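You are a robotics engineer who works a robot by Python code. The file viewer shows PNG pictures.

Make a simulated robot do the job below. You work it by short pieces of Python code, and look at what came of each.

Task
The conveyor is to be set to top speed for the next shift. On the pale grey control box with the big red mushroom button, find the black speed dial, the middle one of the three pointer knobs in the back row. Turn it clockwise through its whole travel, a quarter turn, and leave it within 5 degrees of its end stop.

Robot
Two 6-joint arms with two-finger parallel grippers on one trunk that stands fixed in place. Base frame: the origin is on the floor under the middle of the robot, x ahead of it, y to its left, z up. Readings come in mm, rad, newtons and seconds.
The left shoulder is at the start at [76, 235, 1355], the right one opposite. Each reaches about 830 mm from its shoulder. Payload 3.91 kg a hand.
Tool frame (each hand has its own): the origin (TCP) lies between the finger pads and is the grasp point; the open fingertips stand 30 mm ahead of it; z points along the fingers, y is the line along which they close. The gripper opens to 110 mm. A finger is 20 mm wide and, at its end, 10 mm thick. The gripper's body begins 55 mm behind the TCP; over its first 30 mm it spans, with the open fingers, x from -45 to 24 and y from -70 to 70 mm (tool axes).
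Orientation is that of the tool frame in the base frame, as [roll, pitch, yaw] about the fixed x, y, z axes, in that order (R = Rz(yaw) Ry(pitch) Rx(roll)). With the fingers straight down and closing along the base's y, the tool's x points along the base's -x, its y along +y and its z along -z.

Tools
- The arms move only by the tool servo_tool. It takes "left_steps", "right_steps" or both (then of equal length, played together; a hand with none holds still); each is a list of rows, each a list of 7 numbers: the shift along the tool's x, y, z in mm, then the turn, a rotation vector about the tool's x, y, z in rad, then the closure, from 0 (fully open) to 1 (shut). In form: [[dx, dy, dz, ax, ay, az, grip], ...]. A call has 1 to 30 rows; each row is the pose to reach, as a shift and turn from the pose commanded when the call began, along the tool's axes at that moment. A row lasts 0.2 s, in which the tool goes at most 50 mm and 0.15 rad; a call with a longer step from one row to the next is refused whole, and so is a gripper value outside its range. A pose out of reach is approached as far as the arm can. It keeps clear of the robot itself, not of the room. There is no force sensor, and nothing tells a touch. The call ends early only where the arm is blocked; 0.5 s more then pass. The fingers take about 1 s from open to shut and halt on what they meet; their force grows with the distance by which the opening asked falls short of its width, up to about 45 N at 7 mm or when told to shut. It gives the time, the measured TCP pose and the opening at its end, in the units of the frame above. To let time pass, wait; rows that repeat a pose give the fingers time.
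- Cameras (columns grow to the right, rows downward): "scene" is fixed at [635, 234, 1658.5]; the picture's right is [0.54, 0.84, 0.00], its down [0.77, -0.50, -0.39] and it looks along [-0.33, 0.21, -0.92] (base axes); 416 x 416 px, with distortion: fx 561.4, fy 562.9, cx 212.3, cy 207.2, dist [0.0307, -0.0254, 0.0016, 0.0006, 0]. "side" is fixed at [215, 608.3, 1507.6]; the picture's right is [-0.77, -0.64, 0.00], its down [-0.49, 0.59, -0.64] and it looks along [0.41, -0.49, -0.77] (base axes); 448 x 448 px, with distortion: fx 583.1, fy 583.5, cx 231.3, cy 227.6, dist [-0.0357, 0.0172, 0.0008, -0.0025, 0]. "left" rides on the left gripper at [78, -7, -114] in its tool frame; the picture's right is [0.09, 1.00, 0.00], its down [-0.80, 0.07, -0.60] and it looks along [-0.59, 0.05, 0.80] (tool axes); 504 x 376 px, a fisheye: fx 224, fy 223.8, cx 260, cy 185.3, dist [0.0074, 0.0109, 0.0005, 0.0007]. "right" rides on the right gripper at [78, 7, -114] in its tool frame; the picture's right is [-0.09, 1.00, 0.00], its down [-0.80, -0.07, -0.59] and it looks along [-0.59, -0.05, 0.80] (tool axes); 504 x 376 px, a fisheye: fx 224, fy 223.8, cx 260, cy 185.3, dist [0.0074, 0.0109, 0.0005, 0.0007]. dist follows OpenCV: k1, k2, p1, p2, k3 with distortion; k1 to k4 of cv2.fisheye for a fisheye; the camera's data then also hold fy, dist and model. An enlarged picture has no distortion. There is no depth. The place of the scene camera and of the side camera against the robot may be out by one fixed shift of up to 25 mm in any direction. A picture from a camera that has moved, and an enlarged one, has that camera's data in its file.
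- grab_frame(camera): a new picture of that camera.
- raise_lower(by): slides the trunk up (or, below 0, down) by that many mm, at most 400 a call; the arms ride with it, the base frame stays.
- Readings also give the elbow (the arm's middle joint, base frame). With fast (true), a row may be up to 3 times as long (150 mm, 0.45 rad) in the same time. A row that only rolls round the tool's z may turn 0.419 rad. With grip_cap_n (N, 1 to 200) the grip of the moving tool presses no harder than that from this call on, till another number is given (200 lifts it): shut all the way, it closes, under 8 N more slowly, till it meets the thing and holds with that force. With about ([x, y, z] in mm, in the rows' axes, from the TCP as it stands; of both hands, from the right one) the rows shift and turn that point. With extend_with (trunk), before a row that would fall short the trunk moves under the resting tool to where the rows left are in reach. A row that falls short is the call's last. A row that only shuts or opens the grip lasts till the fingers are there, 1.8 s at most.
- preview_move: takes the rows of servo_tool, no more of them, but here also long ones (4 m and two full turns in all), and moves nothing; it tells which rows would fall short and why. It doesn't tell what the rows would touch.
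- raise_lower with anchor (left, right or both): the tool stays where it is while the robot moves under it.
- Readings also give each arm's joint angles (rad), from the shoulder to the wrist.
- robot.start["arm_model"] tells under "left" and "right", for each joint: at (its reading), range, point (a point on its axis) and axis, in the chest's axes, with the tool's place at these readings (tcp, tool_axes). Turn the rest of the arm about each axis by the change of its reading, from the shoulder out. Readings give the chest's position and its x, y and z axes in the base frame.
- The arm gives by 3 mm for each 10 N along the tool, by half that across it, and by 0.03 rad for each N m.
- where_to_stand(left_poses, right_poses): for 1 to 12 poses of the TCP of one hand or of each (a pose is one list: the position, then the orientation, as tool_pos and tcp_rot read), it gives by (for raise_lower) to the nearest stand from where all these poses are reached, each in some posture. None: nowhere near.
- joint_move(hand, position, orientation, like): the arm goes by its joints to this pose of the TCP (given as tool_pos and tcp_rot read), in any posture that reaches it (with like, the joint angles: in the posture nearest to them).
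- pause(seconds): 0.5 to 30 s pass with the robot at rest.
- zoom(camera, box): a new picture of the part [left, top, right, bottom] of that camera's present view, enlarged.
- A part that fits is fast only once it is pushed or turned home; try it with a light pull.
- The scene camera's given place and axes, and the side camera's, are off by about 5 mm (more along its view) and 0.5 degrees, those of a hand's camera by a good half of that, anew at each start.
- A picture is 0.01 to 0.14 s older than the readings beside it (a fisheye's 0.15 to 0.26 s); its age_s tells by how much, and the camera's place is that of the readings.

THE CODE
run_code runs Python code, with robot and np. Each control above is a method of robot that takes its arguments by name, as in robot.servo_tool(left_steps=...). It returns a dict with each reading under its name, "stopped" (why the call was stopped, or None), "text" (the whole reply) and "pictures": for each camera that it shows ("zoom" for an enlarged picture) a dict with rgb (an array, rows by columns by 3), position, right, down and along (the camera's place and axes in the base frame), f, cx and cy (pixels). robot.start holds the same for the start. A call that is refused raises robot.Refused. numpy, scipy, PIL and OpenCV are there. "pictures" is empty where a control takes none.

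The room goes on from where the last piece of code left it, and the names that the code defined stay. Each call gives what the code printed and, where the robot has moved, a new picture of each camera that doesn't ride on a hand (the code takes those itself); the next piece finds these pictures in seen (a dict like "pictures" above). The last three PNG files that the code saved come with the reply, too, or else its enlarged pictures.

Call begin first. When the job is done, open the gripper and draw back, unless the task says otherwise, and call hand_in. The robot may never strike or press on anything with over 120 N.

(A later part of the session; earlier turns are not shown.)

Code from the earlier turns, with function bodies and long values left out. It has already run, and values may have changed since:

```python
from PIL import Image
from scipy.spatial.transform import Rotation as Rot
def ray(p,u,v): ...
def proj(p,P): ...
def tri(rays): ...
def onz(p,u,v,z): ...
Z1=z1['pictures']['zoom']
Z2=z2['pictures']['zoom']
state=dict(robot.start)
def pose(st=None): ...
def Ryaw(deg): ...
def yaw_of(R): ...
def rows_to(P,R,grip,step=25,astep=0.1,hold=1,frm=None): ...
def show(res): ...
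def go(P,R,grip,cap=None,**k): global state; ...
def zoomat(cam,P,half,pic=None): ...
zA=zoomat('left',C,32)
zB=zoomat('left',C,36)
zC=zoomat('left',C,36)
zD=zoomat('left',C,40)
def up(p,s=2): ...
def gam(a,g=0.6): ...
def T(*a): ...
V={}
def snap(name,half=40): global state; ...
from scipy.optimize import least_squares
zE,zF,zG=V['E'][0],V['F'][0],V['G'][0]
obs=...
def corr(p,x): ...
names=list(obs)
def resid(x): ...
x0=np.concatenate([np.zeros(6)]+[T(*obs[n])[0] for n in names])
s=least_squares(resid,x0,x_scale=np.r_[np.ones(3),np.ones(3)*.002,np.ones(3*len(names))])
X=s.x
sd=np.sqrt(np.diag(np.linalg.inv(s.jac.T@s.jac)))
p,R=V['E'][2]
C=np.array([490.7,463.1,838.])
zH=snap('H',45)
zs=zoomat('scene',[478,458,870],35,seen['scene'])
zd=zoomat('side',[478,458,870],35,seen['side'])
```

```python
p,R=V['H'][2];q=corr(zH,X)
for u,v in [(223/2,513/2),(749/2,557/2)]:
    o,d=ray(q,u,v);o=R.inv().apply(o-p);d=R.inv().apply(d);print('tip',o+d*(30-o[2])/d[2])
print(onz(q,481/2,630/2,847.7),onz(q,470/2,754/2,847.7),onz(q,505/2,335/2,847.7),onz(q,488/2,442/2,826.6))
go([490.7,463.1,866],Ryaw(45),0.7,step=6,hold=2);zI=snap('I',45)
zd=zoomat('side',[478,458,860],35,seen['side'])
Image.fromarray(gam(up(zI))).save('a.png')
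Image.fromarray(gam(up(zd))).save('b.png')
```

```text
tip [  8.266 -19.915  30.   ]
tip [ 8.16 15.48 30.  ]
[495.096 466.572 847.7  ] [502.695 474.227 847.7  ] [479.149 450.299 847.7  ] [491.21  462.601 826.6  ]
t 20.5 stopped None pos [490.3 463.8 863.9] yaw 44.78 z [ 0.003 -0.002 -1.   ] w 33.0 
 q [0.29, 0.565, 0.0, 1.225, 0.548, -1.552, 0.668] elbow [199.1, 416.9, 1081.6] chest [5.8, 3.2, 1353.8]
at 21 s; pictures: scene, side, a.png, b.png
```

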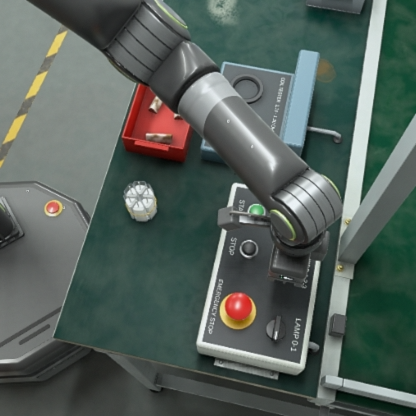

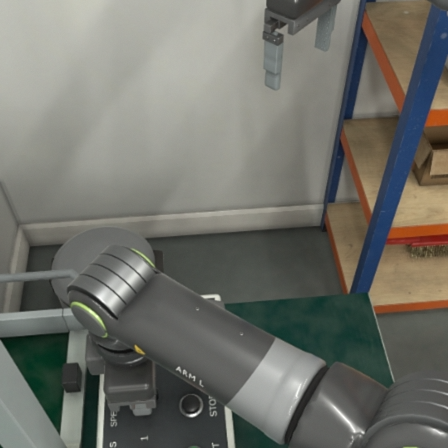

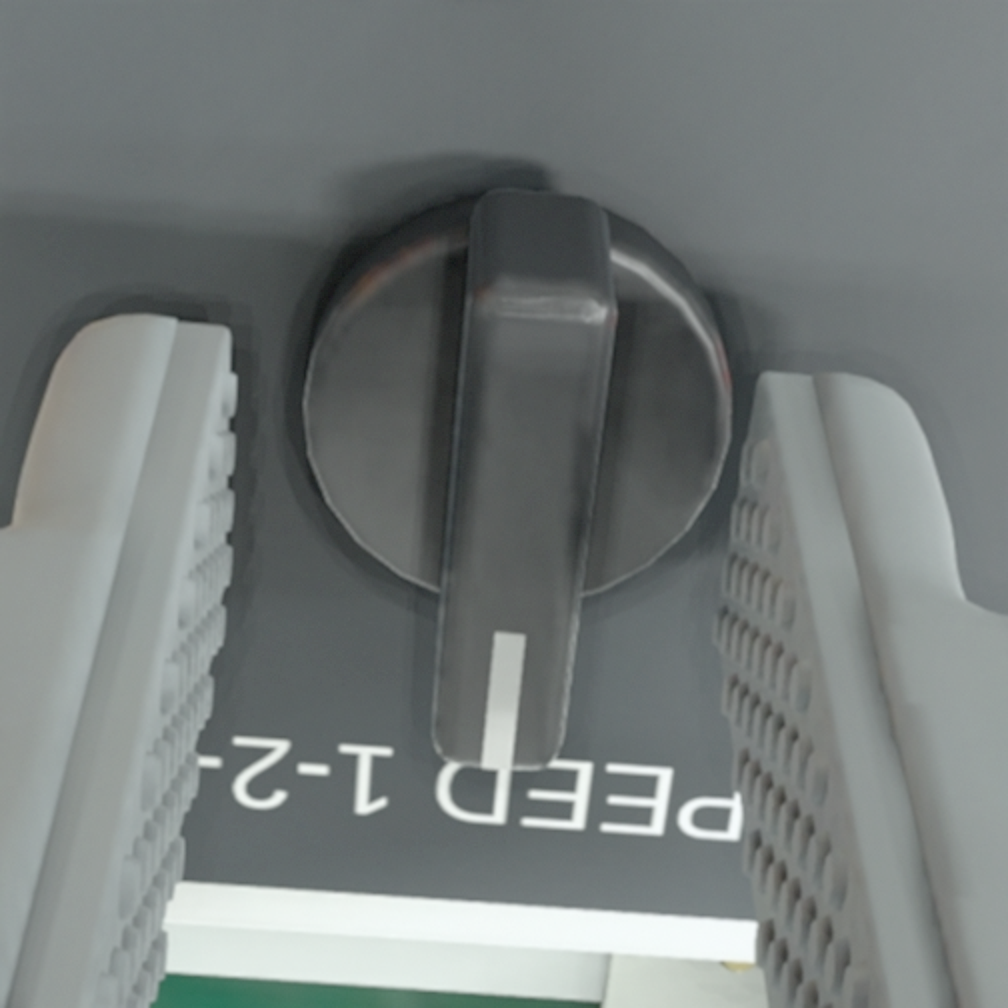

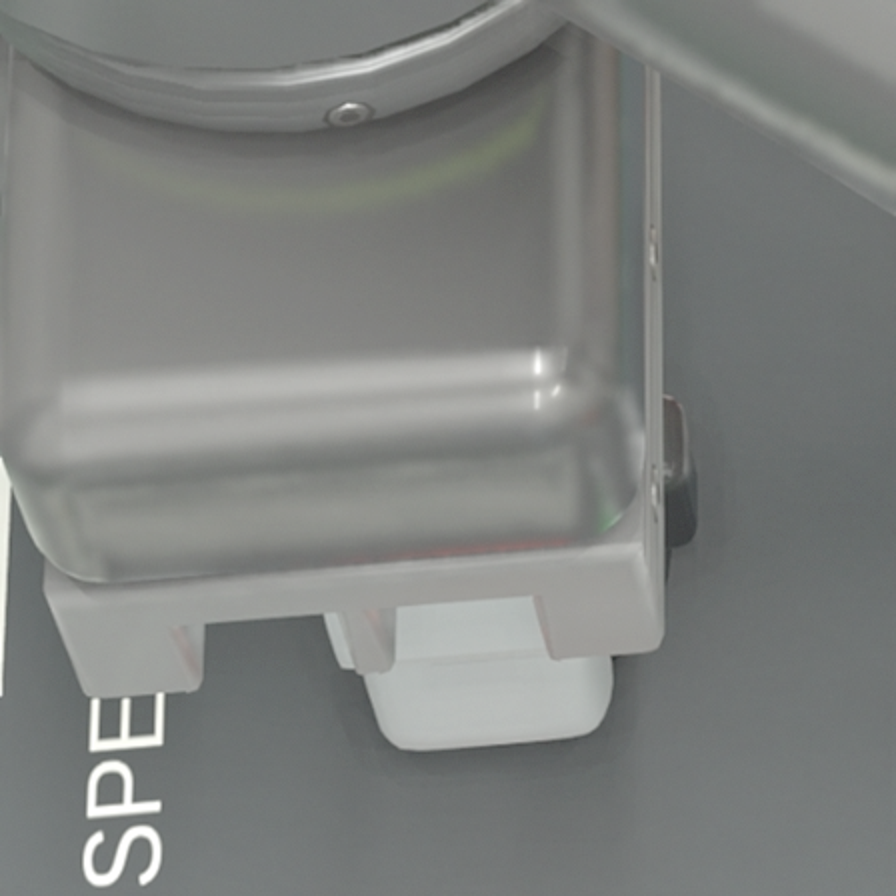

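```python
offs=[]
for k,(z,f,(p,R)) in V.items():
    o=R.inv().apply(z['position']-p);offs.append(o)
    Rc=np.stack([z['right'],z['down'],z['along']],1)
    print(k,o,R.inv().apply(z['along']),R.inv().apply(z['right']))
mount=np.array([78,-7,-114.])
Rcs=Rot.from_matrix(np.array([(R.inv().as_matrix()@np.stack([z['right'],z['down'],z['along']],1)) for z,f,(p,R) in V.values()])).mean()
def toolcam(z):
    Rc=Rot.from_matrix(np.stack([z['right'],z['down'],z['along']],1))
    R=Rc*Rcs.inv();return z['position']-R.apply(mount),R
for k,pts in [('E',[(25,304),(457,341)]),('H',[(223/2,513/2),(749/2,557/2)]),('I',[(230/2,326/2),(760/2,372/2)])]:
    z=V[k][0];p,R=toolcam(z);q=corr(z,X);print(k,p,yaw_of(R))
    for u,v in pts:
        o,d=ray(q,u,v);o=R.inv().apply(o-p);d=R.inv().apply(d);print('  tip',o+d*(30-o[2])/d[2])
q=corr(zI,X);p,R=toolcam(zI)
for P in (onz(q,510/2,633/2,847.7),onz(q,499/2,767/2,847.7),onz(q,545/2,308/2,847.7),onz(q,518/2,415/2,826.6)):
    print(P,R.inv().apply(P-p))
```

```text
E [  77.94    -8.784 -113.558] [-0.592  0.053  0.804] [ 0.088  0.996 -0.001]
F [  76.724   -7.972 -114.45 ] [-0.59   0.051  0.806] [0.087 0.996 0.001]
G [  76.808   -7.541 -114.515] [-0.593  0.052  0.803] [0.088 0.996 0.   ]
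H [  78.762  -10.325 -113.542] [-0.593  0.054  0.803] [ 0.088  0.996 -0.001]
I [  79.472   -9.343 -115.047] [-0.592  0.055  0.804] [ 0.089  0.996 -0.002]
E [488.903 456.287 915.059] 45.00358331510606
  tip [  7.666 -25.352  30.   ]
  tip [ 7.428 27.178 30.   ]
H [492.038 461.387 888.966] 44.777099082019184
  tip [  7.517 -16.756  30.   ]
  tip [ 7.431 18.724 30.   ]
I [490.509 461.109 864.924] 44.844985984872565
  tip [  7.644 -16.737  30.   ]
  tip [ 7.442 18.302 30.   ]
[492.929 467.573 847.7  ] [-6.265  2.919 17.22 ]
[500.407 475.337 847.7  ] [-17.042   3.15   17.225]
[476.675 451.409 847.7  ] [16.658  2.921 17.208]
[489.448 464.244 826.6  ] [-1.438  3.066 38.317]
at 21 s; pictures: none, as the robot has not moved
```

```python
state=robot.servo_tool(left_steps=[[0,2,0,0,0,0,0.7]]*3);show(state)
zJ=snap('J',45);print(toolcam(zJ)[0])
state=robot.servo_tool(left_steps=[[0,0,0,0,0,0,1.0]]*3,grip_cap_n=20);show(state)
zK=snap('K',45);show(state);print(toolcam(zK)[0])
Image.fromarray(gam(np.hstack([zJ['rgb'],zK['rgb']]))).save('a.png')
```

```text
t 21.7 stopped None pos [489.2 464.1 866. ] yaw 44.78 z [ 0.003 -0.002 -1.   ] w 33.0 
 q [0.286, 0.569, 0.0, 1.229, 0.553, -1.552, 0.67] elbow [198.0, 420.6, 1079.2] chest [5.6, 3.3, 1353.8]
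[490.321 463.354 865.637]
t 24.6 stopped None pos [488.9 464.1 865.1] yaw 45.13 z [-0.002 -0.001 -1.   ] w 8.9 
 q [0.29, 0.569, 0.0, 1.223, 0.553, -1.553, 0.672] elbow [199.5, 417.9, 1078.4] chest [5.5, 3.7, 1353.8]
t 25.1 stopped None pos [488.9 464.1 865.1] yaw 45.07 z [-0.001 -0.002 -1.   ] w 8.9 
 q [0.29, 0.569, 0.0, 1.223, 0.553, -1.553, 0.672] elbow [199.5, 417.9, 1078.4] chest [5.4, 3.8, 1353.8]
[490.609 463.572 865.936]
at 25 s; pictures: scene, side, a.png
```

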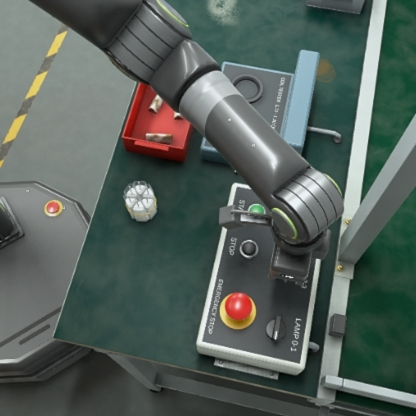

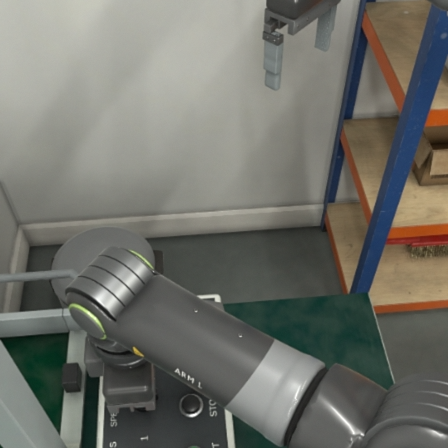

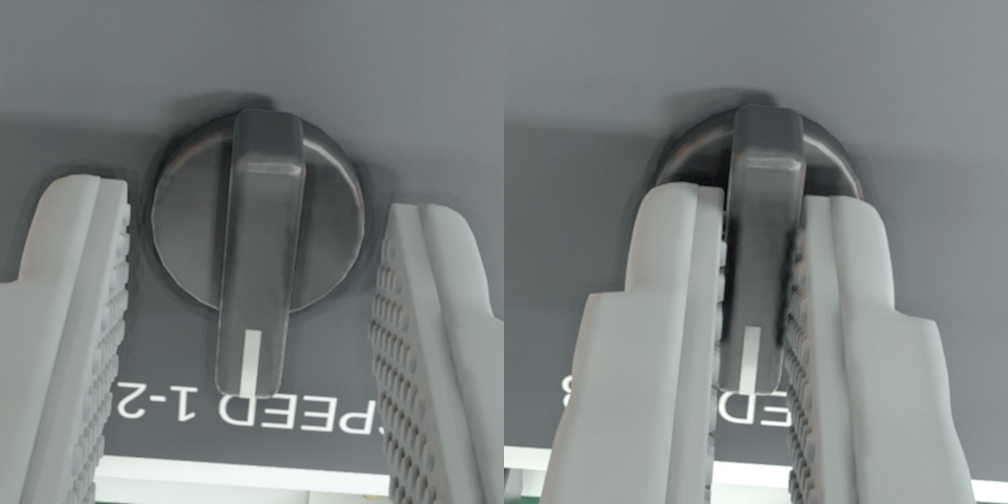

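```python
def turn(deg,step=4):
    global state
    n=int(np.ceil(abs(deg)/step))
    rows=[[0,0,0,0,0,float(np.radians(deg)*i/n),1.0] for i in range(1,n+1)]
    state=robot.servo_tool(left_steps=rows+[rows[-1]]);show(state)
turn(20);zL=snap('L',45);print(toolcam(zL)[0])
if state['left_width']<11:
    turn(25)
zM=snap('M',45);print(toolcam(zM)[0])
Image.fromarray(gam(np.hstack([zL['rgb'],zM['rgb']]))).save('a.png')
```

```text
t 26.6 stopped None pos [489.  463.9 865.1] yaw 24.79 z [-0.003  0.    -1.   ] w 8.9 
 q [0.29, 0.569, 0.0, 1.223, 0.552, -1.555, 0.319] elbow [201.4, 415.1, 1081.0] chest [5.5, 3.7, 1353.8]
[490.329 462.882 866.41 ]
t 28.9 stopped None pos [489.  463.7 865.1] yaw 0.03 z [-0.002  0.003 -1.   ] w 8.9 
 q [0.29, 0.569, 0.0, 1.222, 0.553, -1.553, -0.115] elbow [200.6, 422.4, 1078.5] chest [4.7, 2.2, 1355.3]
[490.143 462.649 865.777]
at 29 s; pictures: scene, side, a.png
```

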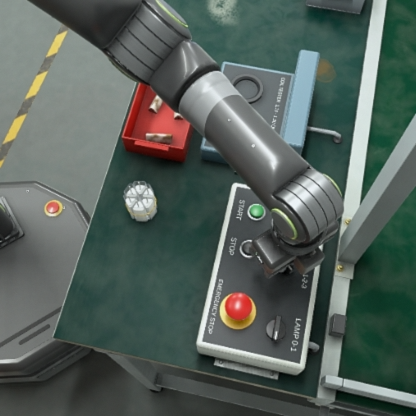

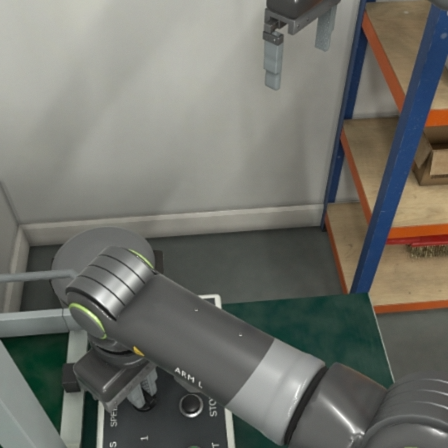

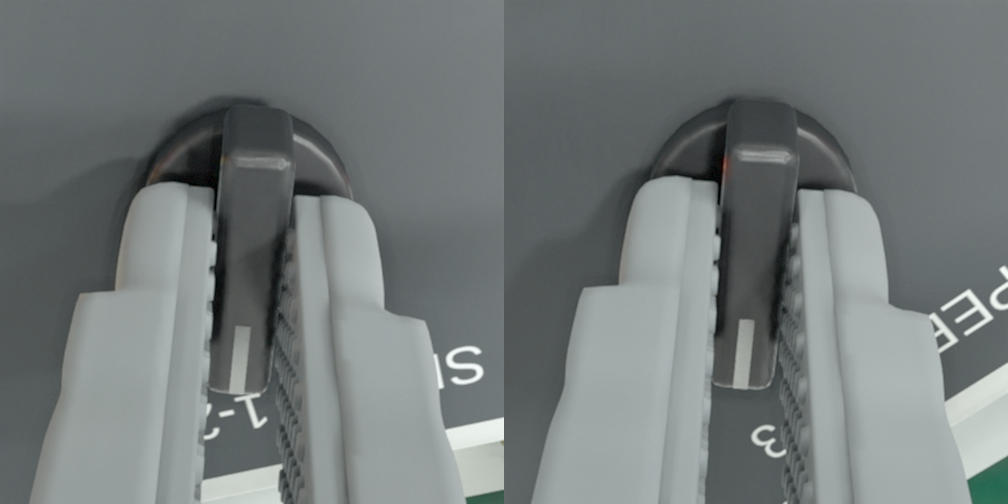

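```python
turn(40);zN=snap('N',45);print(toolcam(zN)[0])
if state['left_width']<10 and not state['stopped']:
    turn(5,step=1.5)
zO=snap('O',45);show(state);print(toolcam(zO)[0])
Image.fromarray(gam(np.hstack([zN['rgb'],zO['rgb']]))).save('a.png')
Image.fromarray(gam(up(V['O'][1]))).save('b.png')
```

```text
t 31.7 stopped None pos [488.9 463.3 865.1] yaw -40.14 z [-0.003  0.    -1.   ] w 8.9 
 q [0.29, 0.569, 0.0, 1.222, 0.553, -1.553, -0.813] elbow [202.1, 416.9, 1080.2] chest [4.9, 1.9, 1355.3]
[491.303 462.876 866.224]
t 33.4 stopped None pos [488.9 463.3 865.1] yaw -44.95 z [-0.003 -0.    -1.   ] w 8.9 
 q [0.29, 0.569, 0.0, 1.222, 0.553, -1.553, -0.901] elbow [202.1, 416.9, 1080.2] chest [4.9, 1.9, 1355.3]
t 33.9 stopped None pos [488.9 463.3 865.1] yaw -44.95 z [-0.003 -0.    -1.   ] w 8.9 
 q [0.29, 0.569, 0.0, 1.222, 0.553, -1.553, -0.901] elbow [202.1, 416.9, 1080.2] chest [4.9, 1.9, 1355.3]
[491.048 462.889 865.812]
at 34 s; pictures: scene, side, a.png, b.png
```

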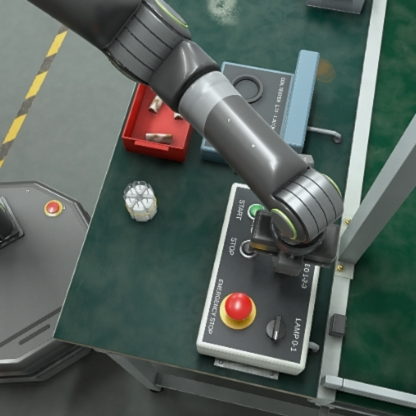

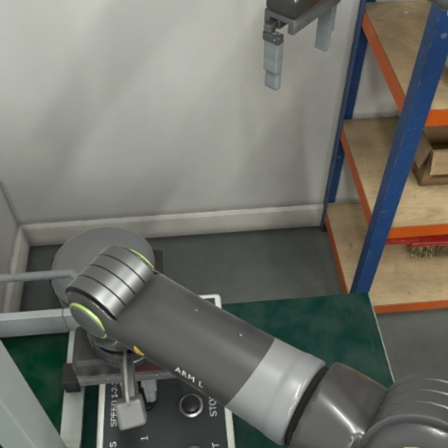

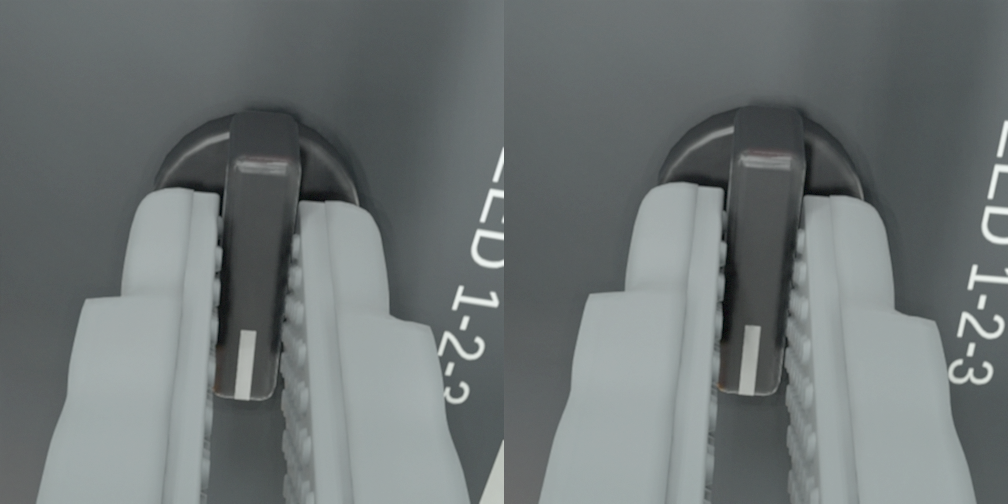

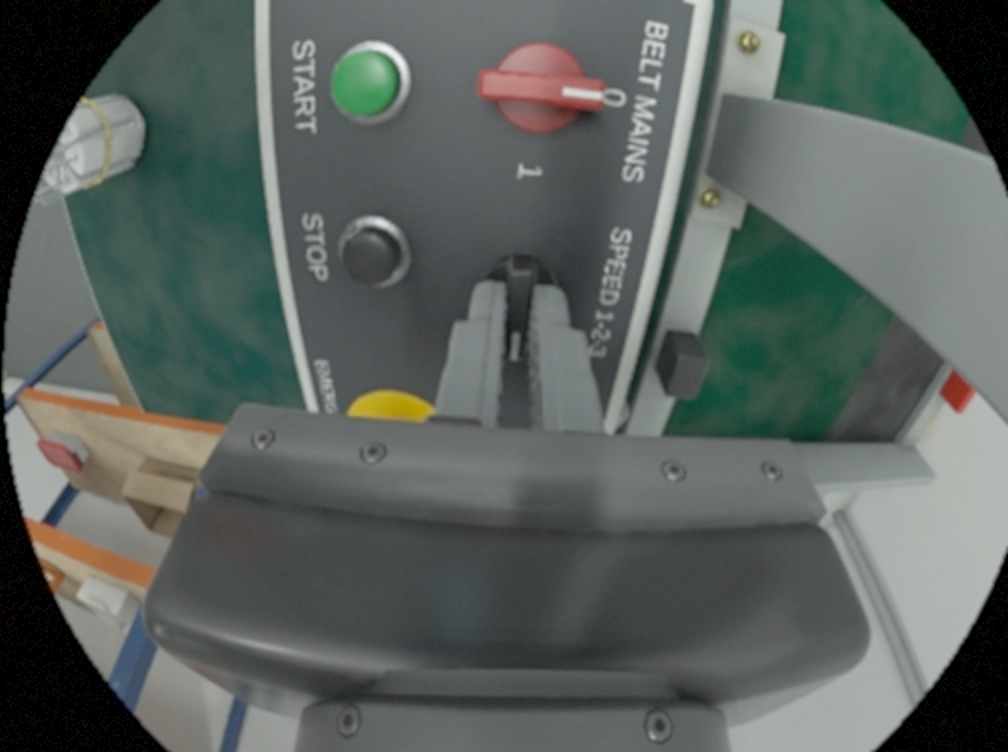

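```python
turn(2.5,step=0.9);zP=snap('P',45);show(state)
def markangle(z,zt=847.7,near=None):
    q=corr(z,X);g=z['rgb'].astype(float).mean(2)
    u,v=proj(q,near)[0]
    m=np.zeros(g.shape,np.uint8);r=int(z['f']*9/150)
    sub=g[int(v)-r:int(v)+r,int(u)-r//2:int(u)+r//2]
    return u,v
Image.fromarray(gam(np.hstack([zO['rgb'],zP['rgb']]))).resize((1512,756),Image.BICUBIC).save('a.png')
```

```text
t 34.7 stopped None pos [488.8 463.4 865.1] yaw -46.27 z [-0.003 -0.    -1.   ] w 9.0 
 q [0.29, 0.569, 0.0, 1.222, 0.552, -1.553, -0.922] elbow [202.1, 416.9, 1080.2] chest [4.8, 1.9, 1355.3]
t 35.2 stopped None pos [488.8 463.4 865.1] yaw -46.27 z [-0.003 -0.    -1.   ] w 9.0 
 q [0.288, 0.569, 0.0, 1.223, 0.552, -1.553, -0.923] elbow [202.1, 416.9, 1080.2] chest [4.8, 1.9, 1355.3]
at 35 s; pictures: scene, side, a.png
```

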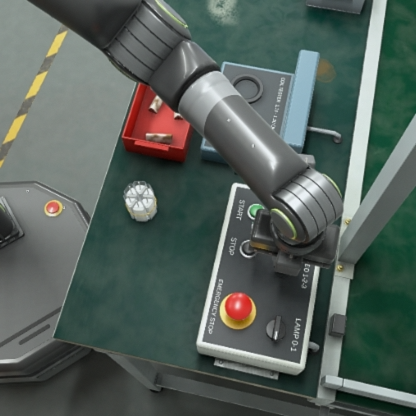

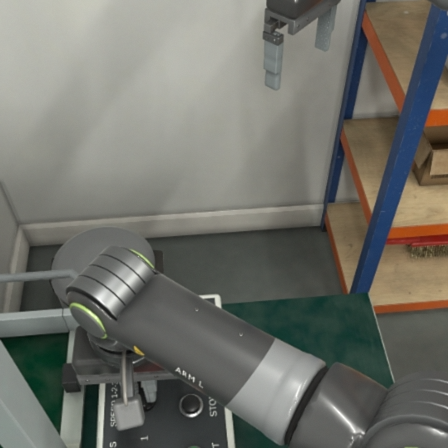

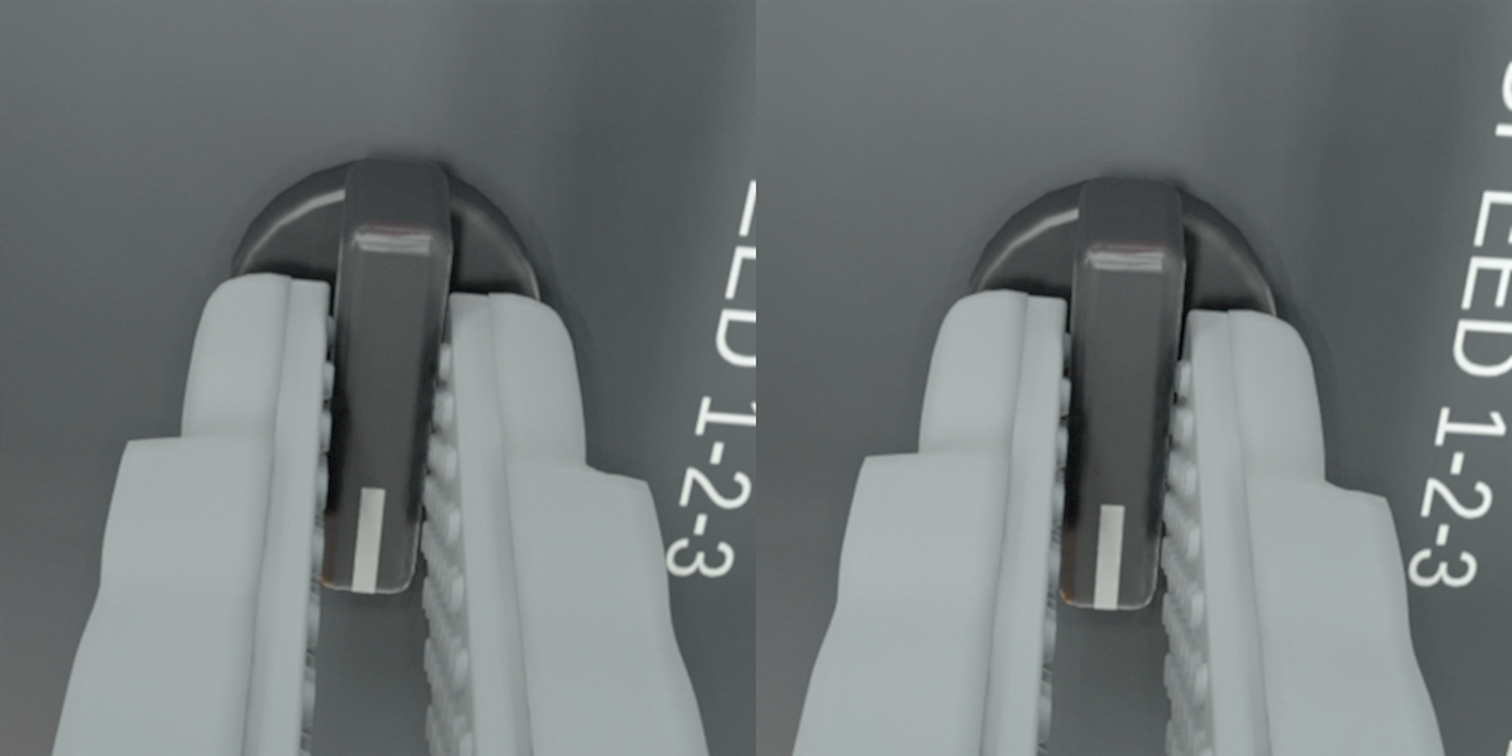

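```python
turn(-1.5,step=1)
state=robot.servo_tool(left_steps=[[0,0,0,0,0,0,0.7]]*4);show(state)
assert state['left_width']>28
state=robot.servo_tool(left_steps=[[0,0,-d,0,0,0,0.7] for d in (8,16,28,40,52,52)]);show(state)
zQ=snap('Q',40)
Image.fromarray(gam(up(zQ))).save('a.png')
```

```text
t 35.9 stopped None pos [488.8 463.4 865.1] yaw -45.35 z [-0.002 -0.002 -1.   ] w 8.9 
 q [0.288, 0.569, 0.0, 1.223, 0.553, -1.553, -0.906] elbow [198.6, 416.6, 1079.6] chest [4.8, 2.0, 1355.3]
t 37.3 stopped None pos [488.3 463.7 864.4] yaw -45.87 z [-0.002 -0.003 -1.   ] w 33.1 
 q [0.288, 0.569, 0.0, 1.223, 0.553, -1.553, -0.915] elbow [195.0, 419.3, 1080.4] chest [4.8, 2.7, 1355.3]
t 38.7 stopped None pos [489.5 465.4 918.5] yaw -45.87 z [-0.001 -0.003 -1.   ] w 33.1 
 q [0.286, 0.635, 0.0, 1.375, 0.621, -1.689, -0.845] elbow [197.6, 436.8, 1093.3] chest [4.7, 4.4, 1355.1]
at 39 s; pictures: scene, side, a.png
```

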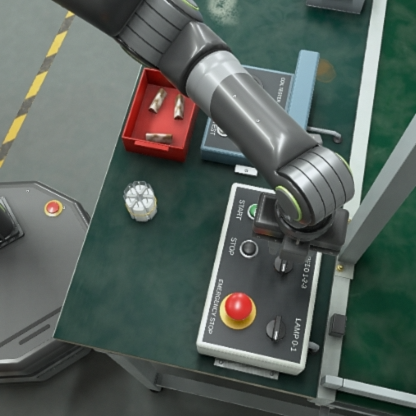

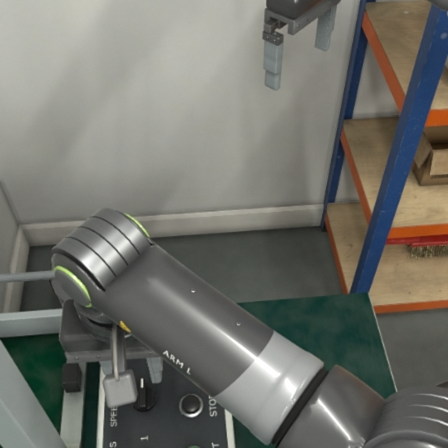

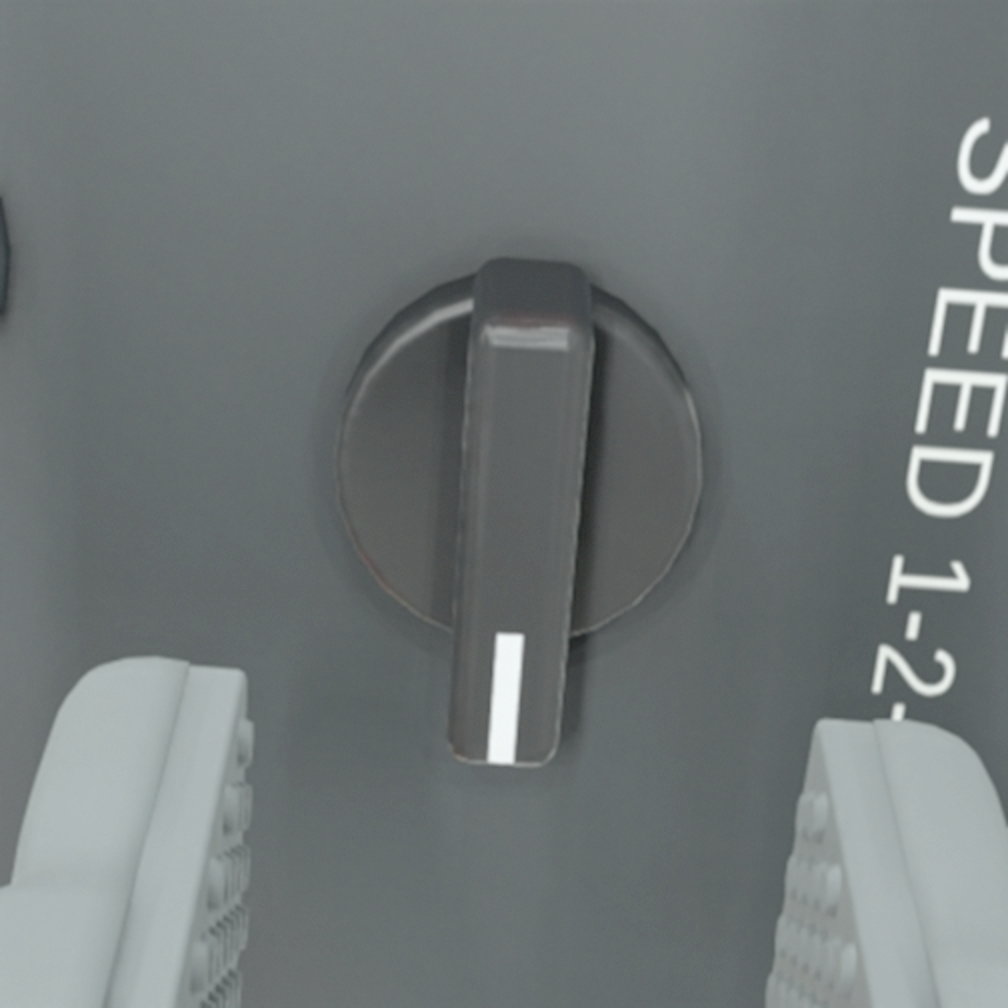

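```python
def ang(z,a,b):
    q=corr(z,X);d=onz(q,*b,847.7)-onz(q,*a,847.7);return np.degrees(np.arctan2(d[1],d[0]))
a0=ang(zH,(505/2,335/2),(470/2,754/2));a1=ang(zQ,(529/2,338/2),(501/2,763/2))
print('before',a0,'after',a1,'turned',a0-a1)
go([470,445,1000],Ryaw(-45),0.7)
go([320,410,1010],Ryaw(0),0.7)
state=robot.servo_tool(left_steps=[[0,0,0,0,0,0,0.0]]*3,grip_cap_n=200);show(state)
robot.pause(seconds=2)
e1=robot.zoom(camera='scene',box=[190,170,350,390])['pictures']['zoom']
e2=robot.zoom(camera='side',box=[85,285,245,448])['pictures']['zoom']
Image.fromarray(np.hstack([Z1['rgb'],e1['rgb']])).save('a.png')
Image.fromarray(np.hstack([Z2['rgb'],e2['rgb']])).save('b.png')
```

```text
before 45.45995716337517 after -44.66487299642157 turned 90.12483015979674
t 40.6 stopped None pos [468.9 442.6 998.3] yaw -44.78 z [ 0.001  0.003 -1.   ] w 33.1 
 q [0.269, 0.733, 0.0, 1.667, 0.759, -1.899, -0.648] elbow [185.6, 464.2, 1110.2] chest [4.8, 4.4, 1355.1]
t 42.9 stopped None pos [ 321.2  411.9 1011. ] yaw -0.26 z [-0.002 -0.004 -1.   ] w 33.1 
 q [-0.166, 0.974, 0.0, 2.189, 0.986, -1.761, 0.464] elbow [53.9, 524.2, 1158.6] chest [4.2, 4.6, 1355.1]
t 44.6 stopped None pos [ 321.2  412.  1011.2] yaw -0.32 z [-0.003 -0.001 -1.   ] w 110.0 
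 q [-0.164, 0.97, 0.0, 2.189, 0.981, -1.765, 0.464] elbow [53.4, 523.3, 1157.1] chest [3.9, 3.1, 1355.0]
at 47 s; pictures: scene, side, a.png, b.png
```

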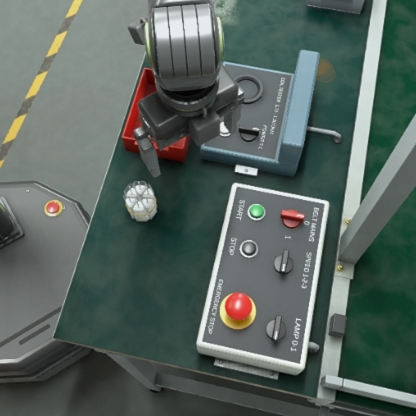

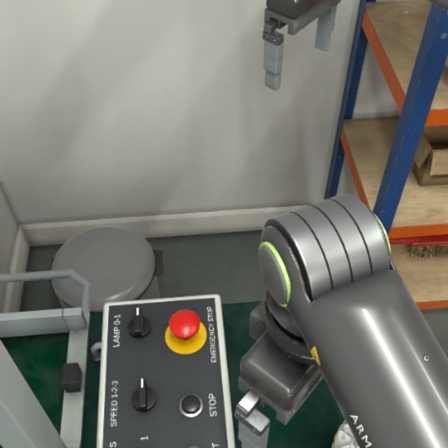

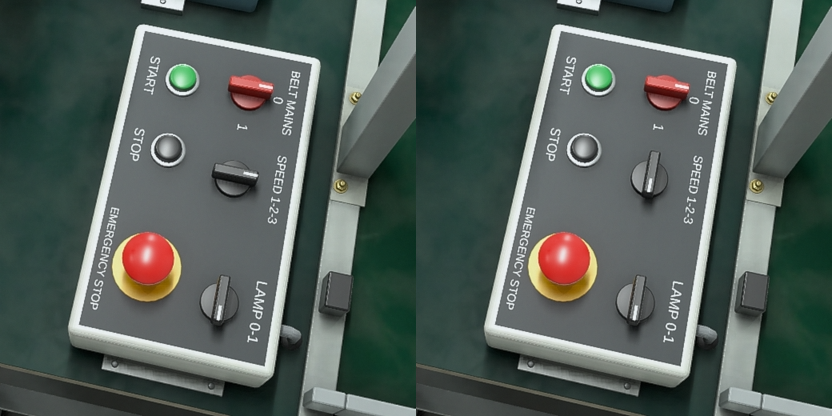

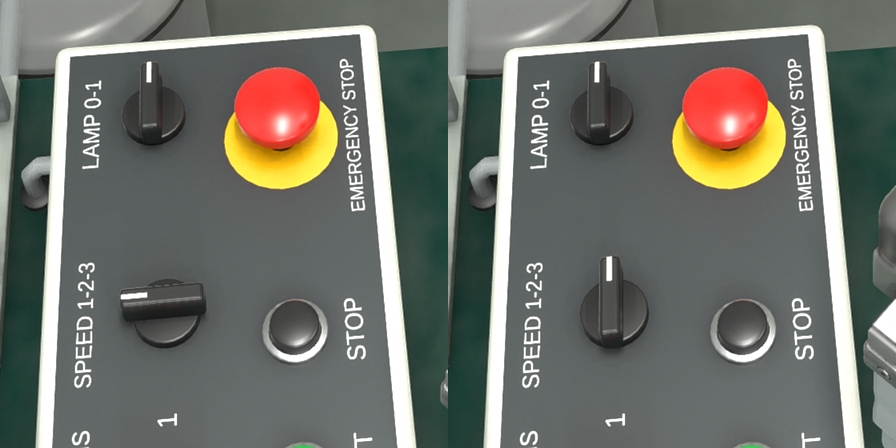

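Request:
hand_in()

```text
Handed in.
```

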